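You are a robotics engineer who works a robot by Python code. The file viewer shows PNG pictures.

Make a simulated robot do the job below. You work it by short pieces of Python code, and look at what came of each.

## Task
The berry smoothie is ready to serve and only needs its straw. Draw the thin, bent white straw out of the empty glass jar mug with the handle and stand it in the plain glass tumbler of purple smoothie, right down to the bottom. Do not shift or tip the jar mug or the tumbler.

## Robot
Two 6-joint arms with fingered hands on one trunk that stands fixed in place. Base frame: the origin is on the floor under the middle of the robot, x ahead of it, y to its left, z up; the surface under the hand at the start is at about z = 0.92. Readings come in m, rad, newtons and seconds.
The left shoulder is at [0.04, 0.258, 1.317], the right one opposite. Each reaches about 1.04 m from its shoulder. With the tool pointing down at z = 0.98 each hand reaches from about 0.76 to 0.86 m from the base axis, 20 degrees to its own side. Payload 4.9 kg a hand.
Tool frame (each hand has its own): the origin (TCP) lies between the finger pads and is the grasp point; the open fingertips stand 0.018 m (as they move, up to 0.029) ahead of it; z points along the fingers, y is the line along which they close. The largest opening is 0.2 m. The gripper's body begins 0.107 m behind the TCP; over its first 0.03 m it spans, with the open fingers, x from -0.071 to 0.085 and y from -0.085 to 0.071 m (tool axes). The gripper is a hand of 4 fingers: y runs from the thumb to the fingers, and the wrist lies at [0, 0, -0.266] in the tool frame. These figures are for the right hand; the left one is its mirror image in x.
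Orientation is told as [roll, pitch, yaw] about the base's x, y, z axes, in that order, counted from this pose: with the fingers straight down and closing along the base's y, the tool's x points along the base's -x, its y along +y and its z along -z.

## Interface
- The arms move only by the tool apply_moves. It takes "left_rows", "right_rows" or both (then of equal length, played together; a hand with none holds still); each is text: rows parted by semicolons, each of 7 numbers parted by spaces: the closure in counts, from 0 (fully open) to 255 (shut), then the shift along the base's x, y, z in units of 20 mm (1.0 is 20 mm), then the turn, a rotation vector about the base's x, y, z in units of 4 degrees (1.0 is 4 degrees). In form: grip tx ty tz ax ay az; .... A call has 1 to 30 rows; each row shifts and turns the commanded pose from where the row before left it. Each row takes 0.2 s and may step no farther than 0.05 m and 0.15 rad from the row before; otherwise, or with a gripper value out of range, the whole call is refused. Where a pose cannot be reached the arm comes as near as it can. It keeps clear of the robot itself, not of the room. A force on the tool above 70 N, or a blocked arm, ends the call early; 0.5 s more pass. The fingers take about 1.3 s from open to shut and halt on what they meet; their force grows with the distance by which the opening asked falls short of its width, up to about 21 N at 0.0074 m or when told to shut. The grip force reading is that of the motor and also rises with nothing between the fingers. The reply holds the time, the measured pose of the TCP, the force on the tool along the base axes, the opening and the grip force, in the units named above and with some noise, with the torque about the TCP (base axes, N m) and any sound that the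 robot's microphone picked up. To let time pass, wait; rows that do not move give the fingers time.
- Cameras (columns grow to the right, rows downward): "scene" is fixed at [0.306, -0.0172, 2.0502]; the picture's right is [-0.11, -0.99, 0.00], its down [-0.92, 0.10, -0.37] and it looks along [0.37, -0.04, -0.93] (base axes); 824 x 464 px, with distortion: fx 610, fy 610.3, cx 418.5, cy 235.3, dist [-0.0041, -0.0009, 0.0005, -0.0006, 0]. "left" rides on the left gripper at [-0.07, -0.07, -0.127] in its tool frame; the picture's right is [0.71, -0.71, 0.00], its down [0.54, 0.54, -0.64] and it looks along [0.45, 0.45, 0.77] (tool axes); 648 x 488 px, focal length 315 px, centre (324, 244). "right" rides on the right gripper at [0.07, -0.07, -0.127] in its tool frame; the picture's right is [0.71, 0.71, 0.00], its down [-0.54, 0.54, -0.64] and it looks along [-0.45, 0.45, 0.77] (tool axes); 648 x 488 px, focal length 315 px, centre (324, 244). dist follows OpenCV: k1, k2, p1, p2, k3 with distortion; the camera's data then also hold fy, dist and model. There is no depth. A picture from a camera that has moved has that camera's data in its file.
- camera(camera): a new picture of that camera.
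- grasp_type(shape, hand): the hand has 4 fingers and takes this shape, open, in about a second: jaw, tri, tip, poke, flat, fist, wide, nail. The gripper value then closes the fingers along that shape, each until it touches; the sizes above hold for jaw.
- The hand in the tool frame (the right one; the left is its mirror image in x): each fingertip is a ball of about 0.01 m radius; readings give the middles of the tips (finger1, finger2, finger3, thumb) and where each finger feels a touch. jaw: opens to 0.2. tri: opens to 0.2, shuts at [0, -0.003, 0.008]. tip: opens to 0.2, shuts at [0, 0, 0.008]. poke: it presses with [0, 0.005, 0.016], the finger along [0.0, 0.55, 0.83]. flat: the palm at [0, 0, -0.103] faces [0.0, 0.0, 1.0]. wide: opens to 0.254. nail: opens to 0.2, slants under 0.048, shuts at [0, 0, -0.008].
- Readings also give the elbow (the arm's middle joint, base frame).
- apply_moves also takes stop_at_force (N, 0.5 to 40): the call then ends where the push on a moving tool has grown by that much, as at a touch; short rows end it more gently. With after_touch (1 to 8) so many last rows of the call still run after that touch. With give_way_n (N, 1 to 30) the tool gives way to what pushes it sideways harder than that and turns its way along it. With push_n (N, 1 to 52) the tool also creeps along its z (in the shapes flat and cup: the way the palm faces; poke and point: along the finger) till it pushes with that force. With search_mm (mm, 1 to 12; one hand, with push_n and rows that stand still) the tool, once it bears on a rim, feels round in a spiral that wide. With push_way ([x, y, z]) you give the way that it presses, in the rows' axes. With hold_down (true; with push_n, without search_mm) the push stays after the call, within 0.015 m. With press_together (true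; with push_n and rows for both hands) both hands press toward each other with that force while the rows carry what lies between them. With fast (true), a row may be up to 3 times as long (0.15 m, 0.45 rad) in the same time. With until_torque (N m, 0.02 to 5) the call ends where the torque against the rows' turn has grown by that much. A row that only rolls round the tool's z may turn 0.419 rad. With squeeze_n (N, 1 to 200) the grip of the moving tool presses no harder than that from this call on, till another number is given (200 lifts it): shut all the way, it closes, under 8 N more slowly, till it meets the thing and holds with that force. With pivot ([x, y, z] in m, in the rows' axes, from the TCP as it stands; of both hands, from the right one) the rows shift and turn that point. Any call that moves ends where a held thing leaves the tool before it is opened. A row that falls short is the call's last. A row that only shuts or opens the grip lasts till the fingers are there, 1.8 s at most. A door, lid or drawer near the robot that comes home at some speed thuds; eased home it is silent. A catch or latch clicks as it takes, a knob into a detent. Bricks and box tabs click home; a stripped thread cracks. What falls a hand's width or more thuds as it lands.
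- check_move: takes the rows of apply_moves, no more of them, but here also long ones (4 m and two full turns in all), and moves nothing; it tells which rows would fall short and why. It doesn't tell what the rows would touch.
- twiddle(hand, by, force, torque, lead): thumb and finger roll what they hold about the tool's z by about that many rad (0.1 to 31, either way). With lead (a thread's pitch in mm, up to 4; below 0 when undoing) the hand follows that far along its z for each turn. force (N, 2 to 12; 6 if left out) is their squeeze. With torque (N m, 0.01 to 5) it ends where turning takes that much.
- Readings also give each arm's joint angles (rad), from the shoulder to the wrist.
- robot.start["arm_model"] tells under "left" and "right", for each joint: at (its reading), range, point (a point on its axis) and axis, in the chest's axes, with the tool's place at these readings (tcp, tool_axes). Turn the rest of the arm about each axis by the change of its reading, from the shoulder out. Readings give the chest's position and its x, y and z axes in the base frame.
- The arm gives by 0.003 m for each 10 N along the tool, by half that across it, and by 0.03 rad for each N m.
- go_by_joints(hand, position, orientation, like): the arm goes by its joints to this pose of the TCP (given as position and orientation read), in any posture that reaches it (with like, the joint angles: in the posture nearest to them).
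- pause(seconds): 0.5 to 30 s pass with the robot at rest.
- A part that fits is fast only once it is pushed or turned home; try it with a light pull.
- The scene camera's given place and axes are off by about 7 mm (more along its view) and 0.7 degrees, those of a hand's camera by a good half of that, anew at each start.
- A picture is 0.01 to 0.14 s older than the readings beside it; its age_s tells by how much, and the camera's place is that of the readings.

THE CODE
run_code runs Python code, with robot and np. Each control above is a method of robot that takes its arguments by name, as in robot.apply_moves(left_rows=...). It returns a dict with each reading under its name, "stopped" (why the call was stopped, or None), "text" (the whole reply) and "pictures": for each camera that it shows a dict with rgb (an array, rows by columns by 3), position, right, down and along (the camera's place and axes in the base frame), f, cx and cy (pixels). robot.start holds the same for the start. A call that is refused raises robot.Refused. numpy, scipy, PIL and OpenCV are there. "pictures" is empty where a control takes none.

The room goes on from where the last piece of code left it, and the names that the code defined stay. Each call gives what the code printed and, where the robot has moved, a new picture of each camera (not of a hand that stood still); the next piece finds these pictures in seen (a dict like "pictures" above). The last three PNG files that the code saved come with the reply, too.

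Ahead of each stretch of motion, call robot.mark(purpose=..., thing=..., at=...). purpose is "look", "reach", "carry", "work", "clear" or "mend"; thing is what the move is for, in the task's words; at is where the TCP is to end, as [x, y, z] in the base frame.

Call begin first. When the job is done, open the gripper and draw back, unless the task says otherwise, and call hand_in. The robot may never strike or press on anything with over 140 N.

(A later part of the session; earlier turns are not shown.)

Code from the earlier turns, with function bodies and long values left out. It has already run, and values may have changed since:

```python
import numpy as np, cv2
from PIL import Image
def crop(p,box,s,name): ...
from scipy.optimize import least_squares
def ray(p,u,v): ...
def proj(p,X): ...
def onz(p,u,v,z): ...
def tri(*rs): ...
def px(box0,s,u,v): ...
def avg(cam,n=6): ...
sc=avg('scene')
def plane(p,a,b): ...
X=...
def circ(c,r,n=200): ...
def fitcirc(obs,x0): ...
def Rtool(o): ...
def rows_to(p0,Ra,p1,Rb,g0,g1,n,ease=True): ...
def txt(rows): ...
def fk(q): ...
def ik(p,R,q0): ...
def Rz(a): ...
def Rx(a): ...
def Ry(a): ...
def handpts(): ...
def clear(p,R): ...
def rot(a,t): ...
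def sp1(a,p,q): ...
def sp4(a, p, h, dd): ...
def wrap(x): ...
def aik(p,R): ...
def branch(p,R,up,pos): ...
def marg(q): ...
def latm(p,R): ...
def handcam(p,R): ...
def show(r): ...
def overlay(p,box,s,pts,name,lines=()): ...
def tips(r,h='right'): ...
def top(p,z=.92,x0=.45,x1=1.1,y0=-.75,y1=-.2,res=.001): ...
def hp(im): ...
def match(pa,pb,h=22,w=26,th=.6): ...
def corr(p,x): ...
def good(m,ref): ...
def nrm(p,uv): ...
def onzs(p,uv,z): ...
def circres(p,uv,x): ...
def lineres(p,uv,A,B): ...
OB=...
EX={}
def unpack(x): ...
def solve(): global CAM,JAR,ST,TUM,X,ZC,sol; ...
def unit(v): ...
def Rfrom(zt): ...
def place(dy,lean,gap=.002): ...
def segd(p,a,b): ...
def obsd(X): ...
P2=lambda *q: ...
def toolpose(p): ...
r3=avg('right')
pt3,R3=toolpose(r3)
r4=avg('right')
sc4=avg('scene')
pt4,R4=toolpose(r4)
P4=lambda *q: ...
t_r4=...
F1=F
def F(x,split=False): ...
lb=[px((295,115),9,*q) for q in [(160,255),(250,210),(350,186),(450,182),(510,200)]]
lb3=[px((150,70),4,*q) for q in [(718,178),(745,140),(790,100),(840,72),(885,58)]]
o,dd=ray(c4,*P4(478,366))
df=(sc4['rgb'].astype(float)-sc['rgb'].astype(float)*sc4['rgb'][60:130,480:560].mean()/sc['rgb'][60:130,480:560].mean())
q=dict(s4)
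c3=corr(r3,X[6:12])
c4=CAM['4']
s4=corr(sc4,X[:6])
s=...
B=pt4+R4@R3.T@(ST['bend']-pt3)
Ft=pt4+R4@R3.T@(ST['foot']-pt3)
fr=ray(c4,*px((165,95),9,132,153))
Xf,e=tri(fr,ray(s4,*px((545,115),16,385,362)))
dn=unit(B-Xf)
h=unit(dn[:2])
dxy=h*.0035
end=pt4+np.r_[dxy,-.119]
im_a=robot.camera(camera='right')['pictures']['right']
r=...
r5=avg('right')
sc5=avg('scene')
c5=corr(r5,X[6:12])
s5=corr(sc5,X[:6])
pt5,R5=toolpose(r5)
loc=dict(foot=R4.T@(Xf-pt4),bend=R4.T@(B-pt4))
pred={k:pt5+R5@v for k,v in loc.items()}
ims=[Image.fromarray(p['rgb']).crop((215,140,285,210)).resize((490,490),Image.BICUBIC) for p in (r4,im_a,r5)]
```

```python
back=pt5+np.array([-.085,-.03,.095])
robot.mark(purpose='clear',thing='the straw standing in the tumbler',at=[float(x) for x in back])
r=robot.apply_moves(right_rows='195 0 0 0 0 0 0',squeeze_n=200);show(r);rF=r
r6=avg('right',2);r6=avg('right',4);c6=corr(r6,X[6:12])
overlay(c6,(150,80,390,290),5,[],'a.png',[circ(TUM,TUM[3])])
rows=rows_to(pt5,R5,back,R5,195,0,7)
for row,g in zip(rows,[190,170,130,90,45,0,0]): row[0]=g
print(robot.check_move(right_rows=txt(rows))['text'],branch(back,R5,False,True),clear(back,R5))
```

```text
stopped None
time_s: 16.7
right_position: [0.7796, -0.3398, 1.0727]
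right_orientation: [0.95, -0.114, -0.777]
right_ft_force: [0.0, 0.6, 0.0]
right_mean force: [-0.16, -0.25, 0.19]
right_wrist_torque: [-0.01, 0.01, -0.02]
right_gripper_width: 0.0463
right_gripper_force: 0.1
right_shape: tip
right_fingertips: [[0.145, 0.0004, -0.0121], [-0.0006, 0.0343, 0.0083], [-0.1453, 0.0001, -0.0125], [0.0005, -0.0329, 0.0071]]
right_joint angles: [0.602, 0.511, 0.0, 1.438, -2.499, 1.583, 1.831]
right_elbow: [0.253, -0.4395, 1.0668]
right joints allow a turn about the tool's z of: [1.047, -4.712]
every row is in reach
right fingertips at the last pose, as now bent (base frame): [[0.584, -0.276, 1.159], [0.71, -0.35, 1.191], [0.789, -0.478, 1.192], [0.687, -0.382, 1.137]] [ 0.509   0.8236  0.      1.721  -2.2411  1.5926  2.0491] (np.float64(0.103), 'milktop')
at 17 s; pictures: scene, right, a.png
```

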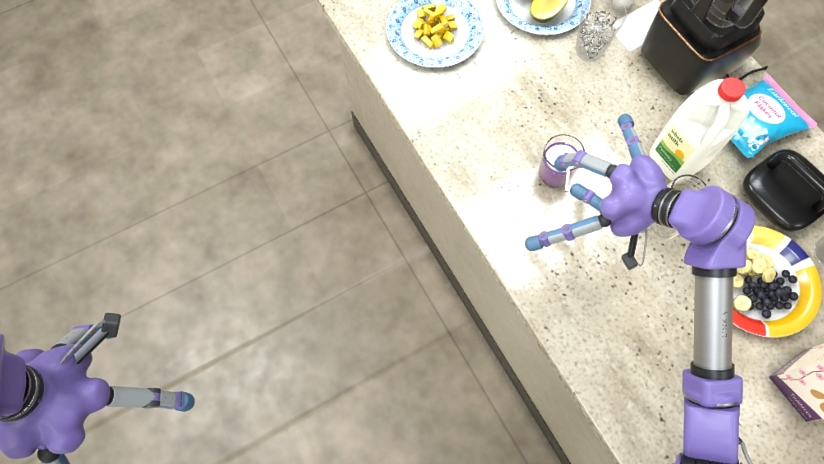

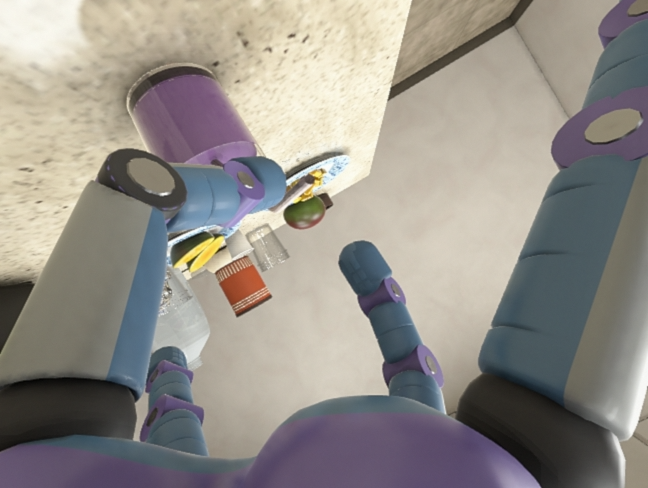

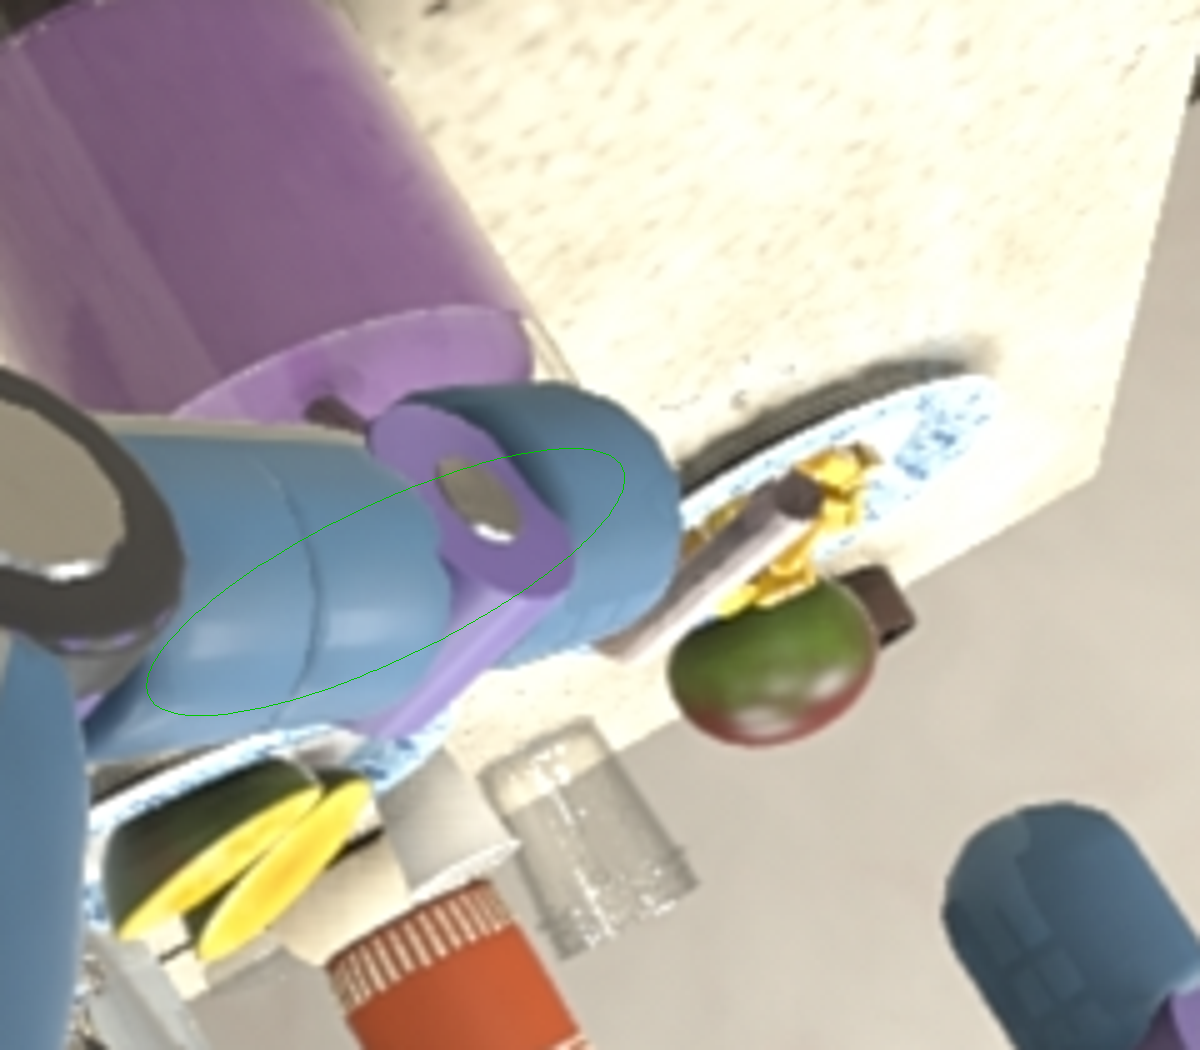

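```python
sc6=avg('scene');s6=corr(sc6,X[:6])
crop(sc6,(535,130,605,210),12,'b.png')
tp,e=tri(ray(c6,*px((150,80),5,797,495)),ray(s6,566.5,190));bd,e2=tri(ray(c6,*px((150,80),5,615,645)),ray(s6,569,169));print(tp,e,bd,e2)
th=tips(rF)[3];print('thumb',th)
for v in ([-.085,-.03,.095],[-.075,-.055,.095]):
    print([round(segd(th+np.array(v)*t,bd,tp),3) for t in np.linspace(0,.5,8)],clear(pt5+v,R5),branch(pt5+v,R5,False,True))
```

```text
[ 0.7669 -0.3333  1.0488] [np.float64(0.001030743581536701), np.float64(0.0010307435815366495)] [ 0.81   -0.3468  1.0457] [np.float64(0.0015313875333744995), np.float64(0.0015313875333745849)]
thumb [ 0.7724 -0.3514  1.042 ]
[np.float64(0.017), np.float64(0.02), np.float64(0.024), np.float64(0.031), np.float64(0.038), np.float64(0.047), np.float64(0.055), np.float64(0.064)] (np.float64(0.103), 'milktop') [ 0.509   0.8236  0.      1.721  -2.2411  1.5926  2.0491]
[np.float64(0.017), np.float64(0.021), np.float64(0.027), np.float64(0.034), np.float64(0.043), np.float64(0.051), np.float64(0.06), np.float64(0.069)] (np.float64(0.077), 'milktop') [ 0.5407  0.8323  0.      1.6431 -2.222   1.6075  1.9819]
at 17 s; pictures: b.png
```

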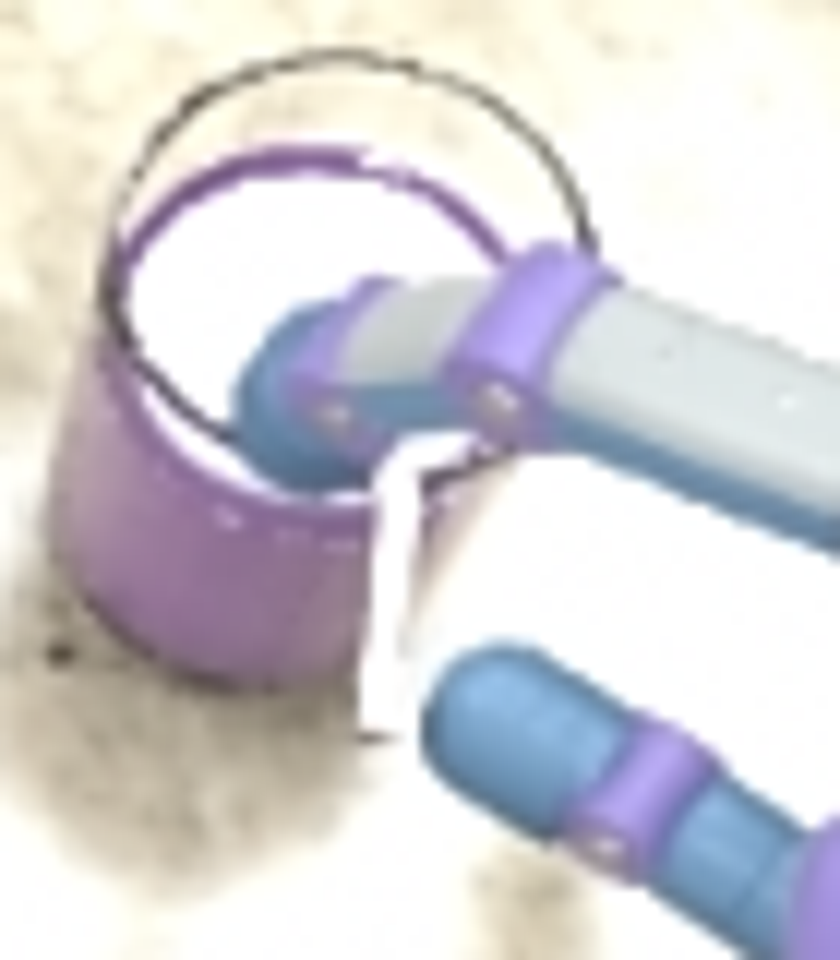

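```python
back=pt5+np.array([-.08,-.06,.095])
robot.mark(purpose='clear',thing='the straw standing in the tumbler',at=[float(x) for x in back])
rows=rows_to(pt5,R5,back,R5,195,0,7)
for row,g in zip(rows,[185,160,120,80,40,0,0]): row[0]=g
r=robot.apply_moves(right_rows=txt(rows));show(r);rG=r
r7=avg('right',3);r7=avg('right',5);sc7=avg('scene');c7=corr(r7,X[6:12]);s7=corr(sc7,X[:6])
overlay(c7,(170,40,370,220),5,[],'a.png',[circ(TUM,TUM[3]),circ([*TUM[:2],.9295],.031)])
overlay(s7,(520,120,730,260),5,[],'b.png',[circ(TUM,TUM[3]),circ(JAR,JAR[3])])
```

```text
stopped None
time_s: 18.6
right_position: [0.6981, -0.3995, 1.1684]
right_orientation: [0.95, -0.114, -0.777]
right_ft_force: [0.2, 0.3, -0.5]
right_wrist_torque: [0.0, 0.02, -0.01]
right_gripper_width: 0.1873
right_gripper_force: 0.0
right_shape: tip
right_fingertips: [[0.144, -0.0005, -0.0121], [0.0003, 0.1086, 0.0079], [-0.1453, 0.0001, -0.0125], [0.0, -0.1068, 0.0089]]
right_joint angles: [0.518, 0.867, 0.0, 1.656, -2.18, 1.585, 1.993]
right_elbow: [0.1872, -0.5479, 1.1249]
right joints allow a turn about the tool's z of: [0.873, -4.887]
at 19 s; pictures: scene, right, a.png, b.png
```

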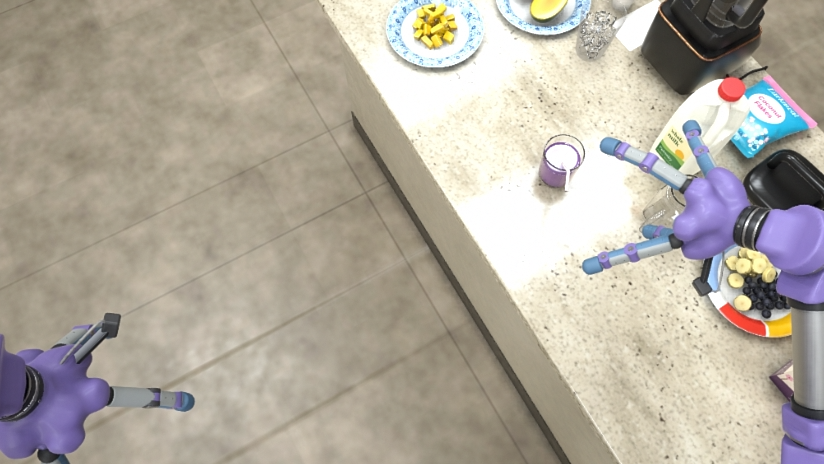

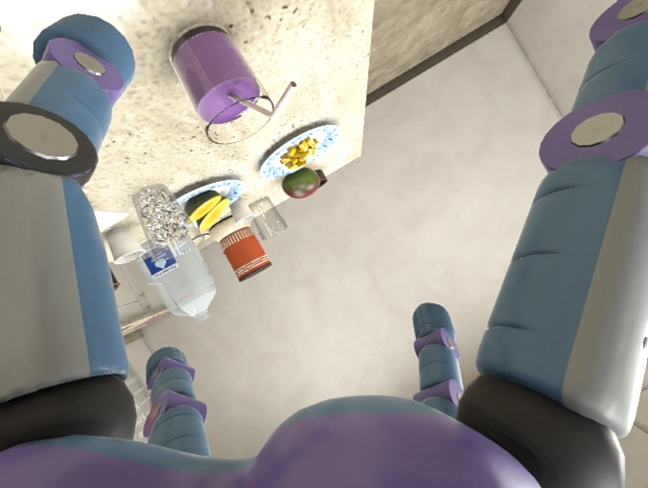

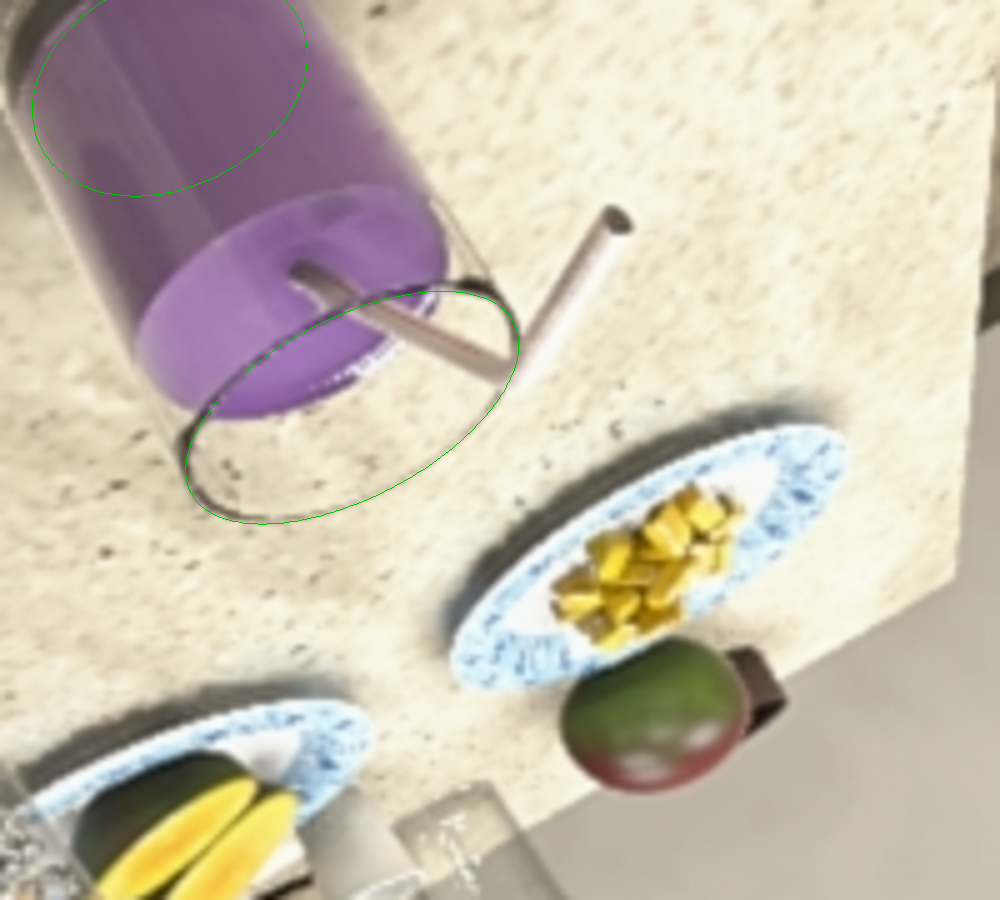

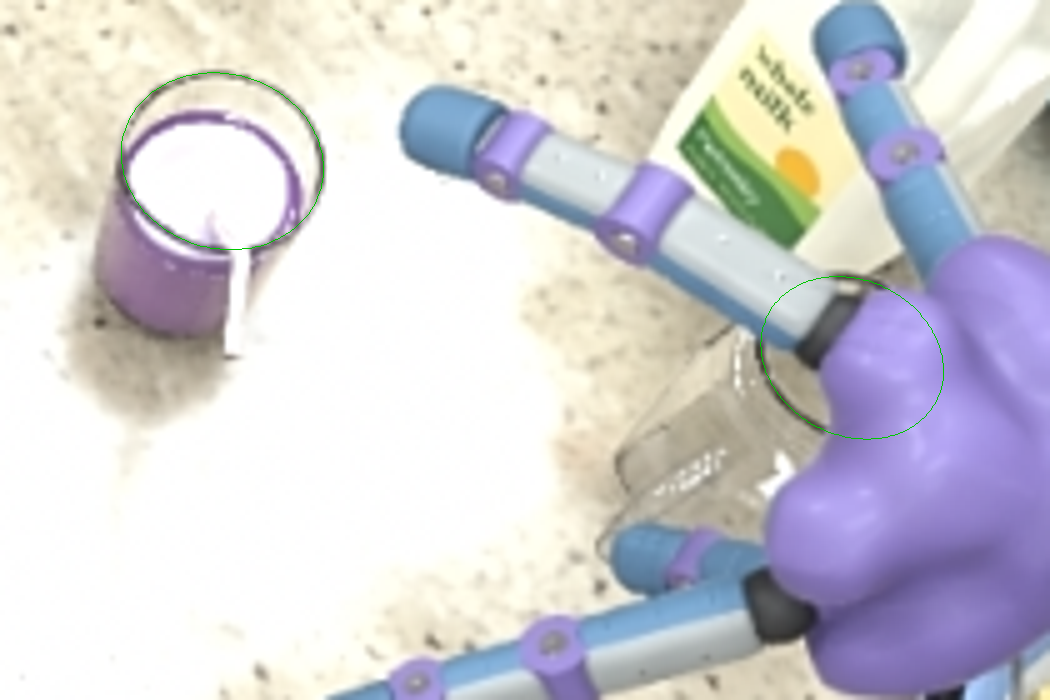

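```python
P7=lambda *q: px((170,40),5,*q)
bd,e=tri(ray(c7,*P7(513,378)),ray(s7,*px((520,120),5,242,255)),ray(c6,*px((150,80),5,612,645)))
en,e2=tri(ray(c7,*P7(300,270)),ray(s7,*px((520,120),5,213,228)),ray(c6,*px((150,80),5,322,408)))
u=unit(en-bd);f=bd+u*.145
print('bend',bd,np.round(e,4),'entry',en,np.round(e2,4));print('lean',np.degrees(np.arccos(-u[2])),'foot',f,'radial',np.linalg.norm(f[:2]-TUM[:2]))
print('tip now',tri(ray(c7,*P7(617,220)),ray(s7,*px((520,120),5,233,355)))[0],'before',tp)
Image.fromarray(np.vstack([sc['rgb'][:340,380:],sc7['rgb'][:340,380:]])).resize((666,1020)).save('a.png')
```

```text
bend [ 0.808  -0.3458  1.045 ] [0.0007 0.0003 0.0005] entry [ 0.8507 -0.3567  0.9864] [0.0009 0.0007 0.0008]
lean 36.94090736012939 foot [ 0.8924 -0.3674  0.9291] radial 0.02776794321464594
tip now [ 0.7666 -0.3332  1.0476] before [ 0.7669 -0.3333  1.0488]
at 19 s; pictures: a.png
```

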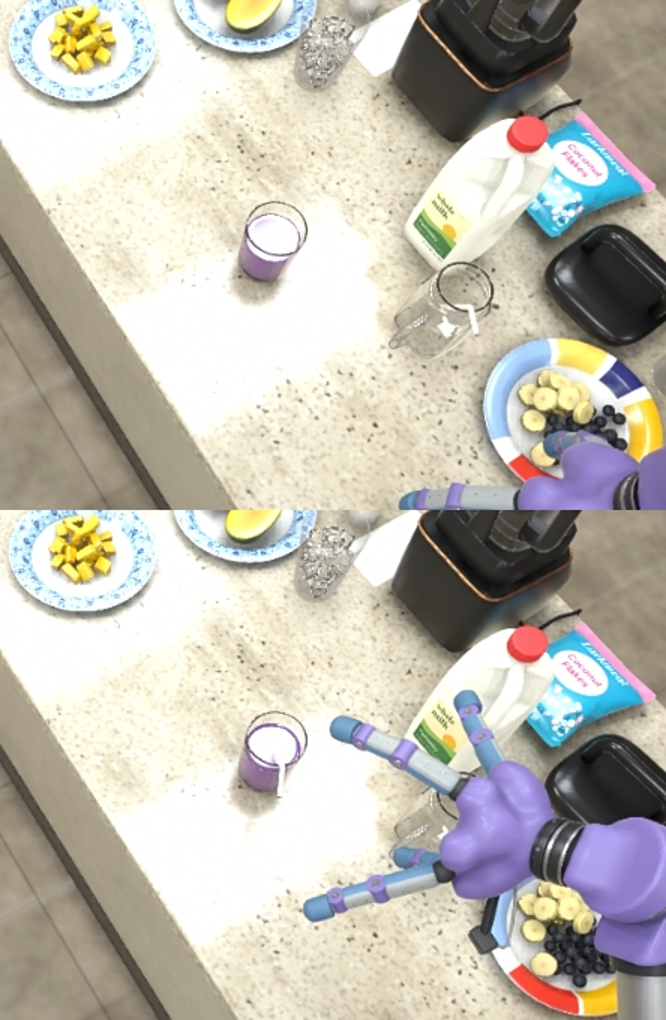

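Request:
hand_in()

```text
Handed in.
```

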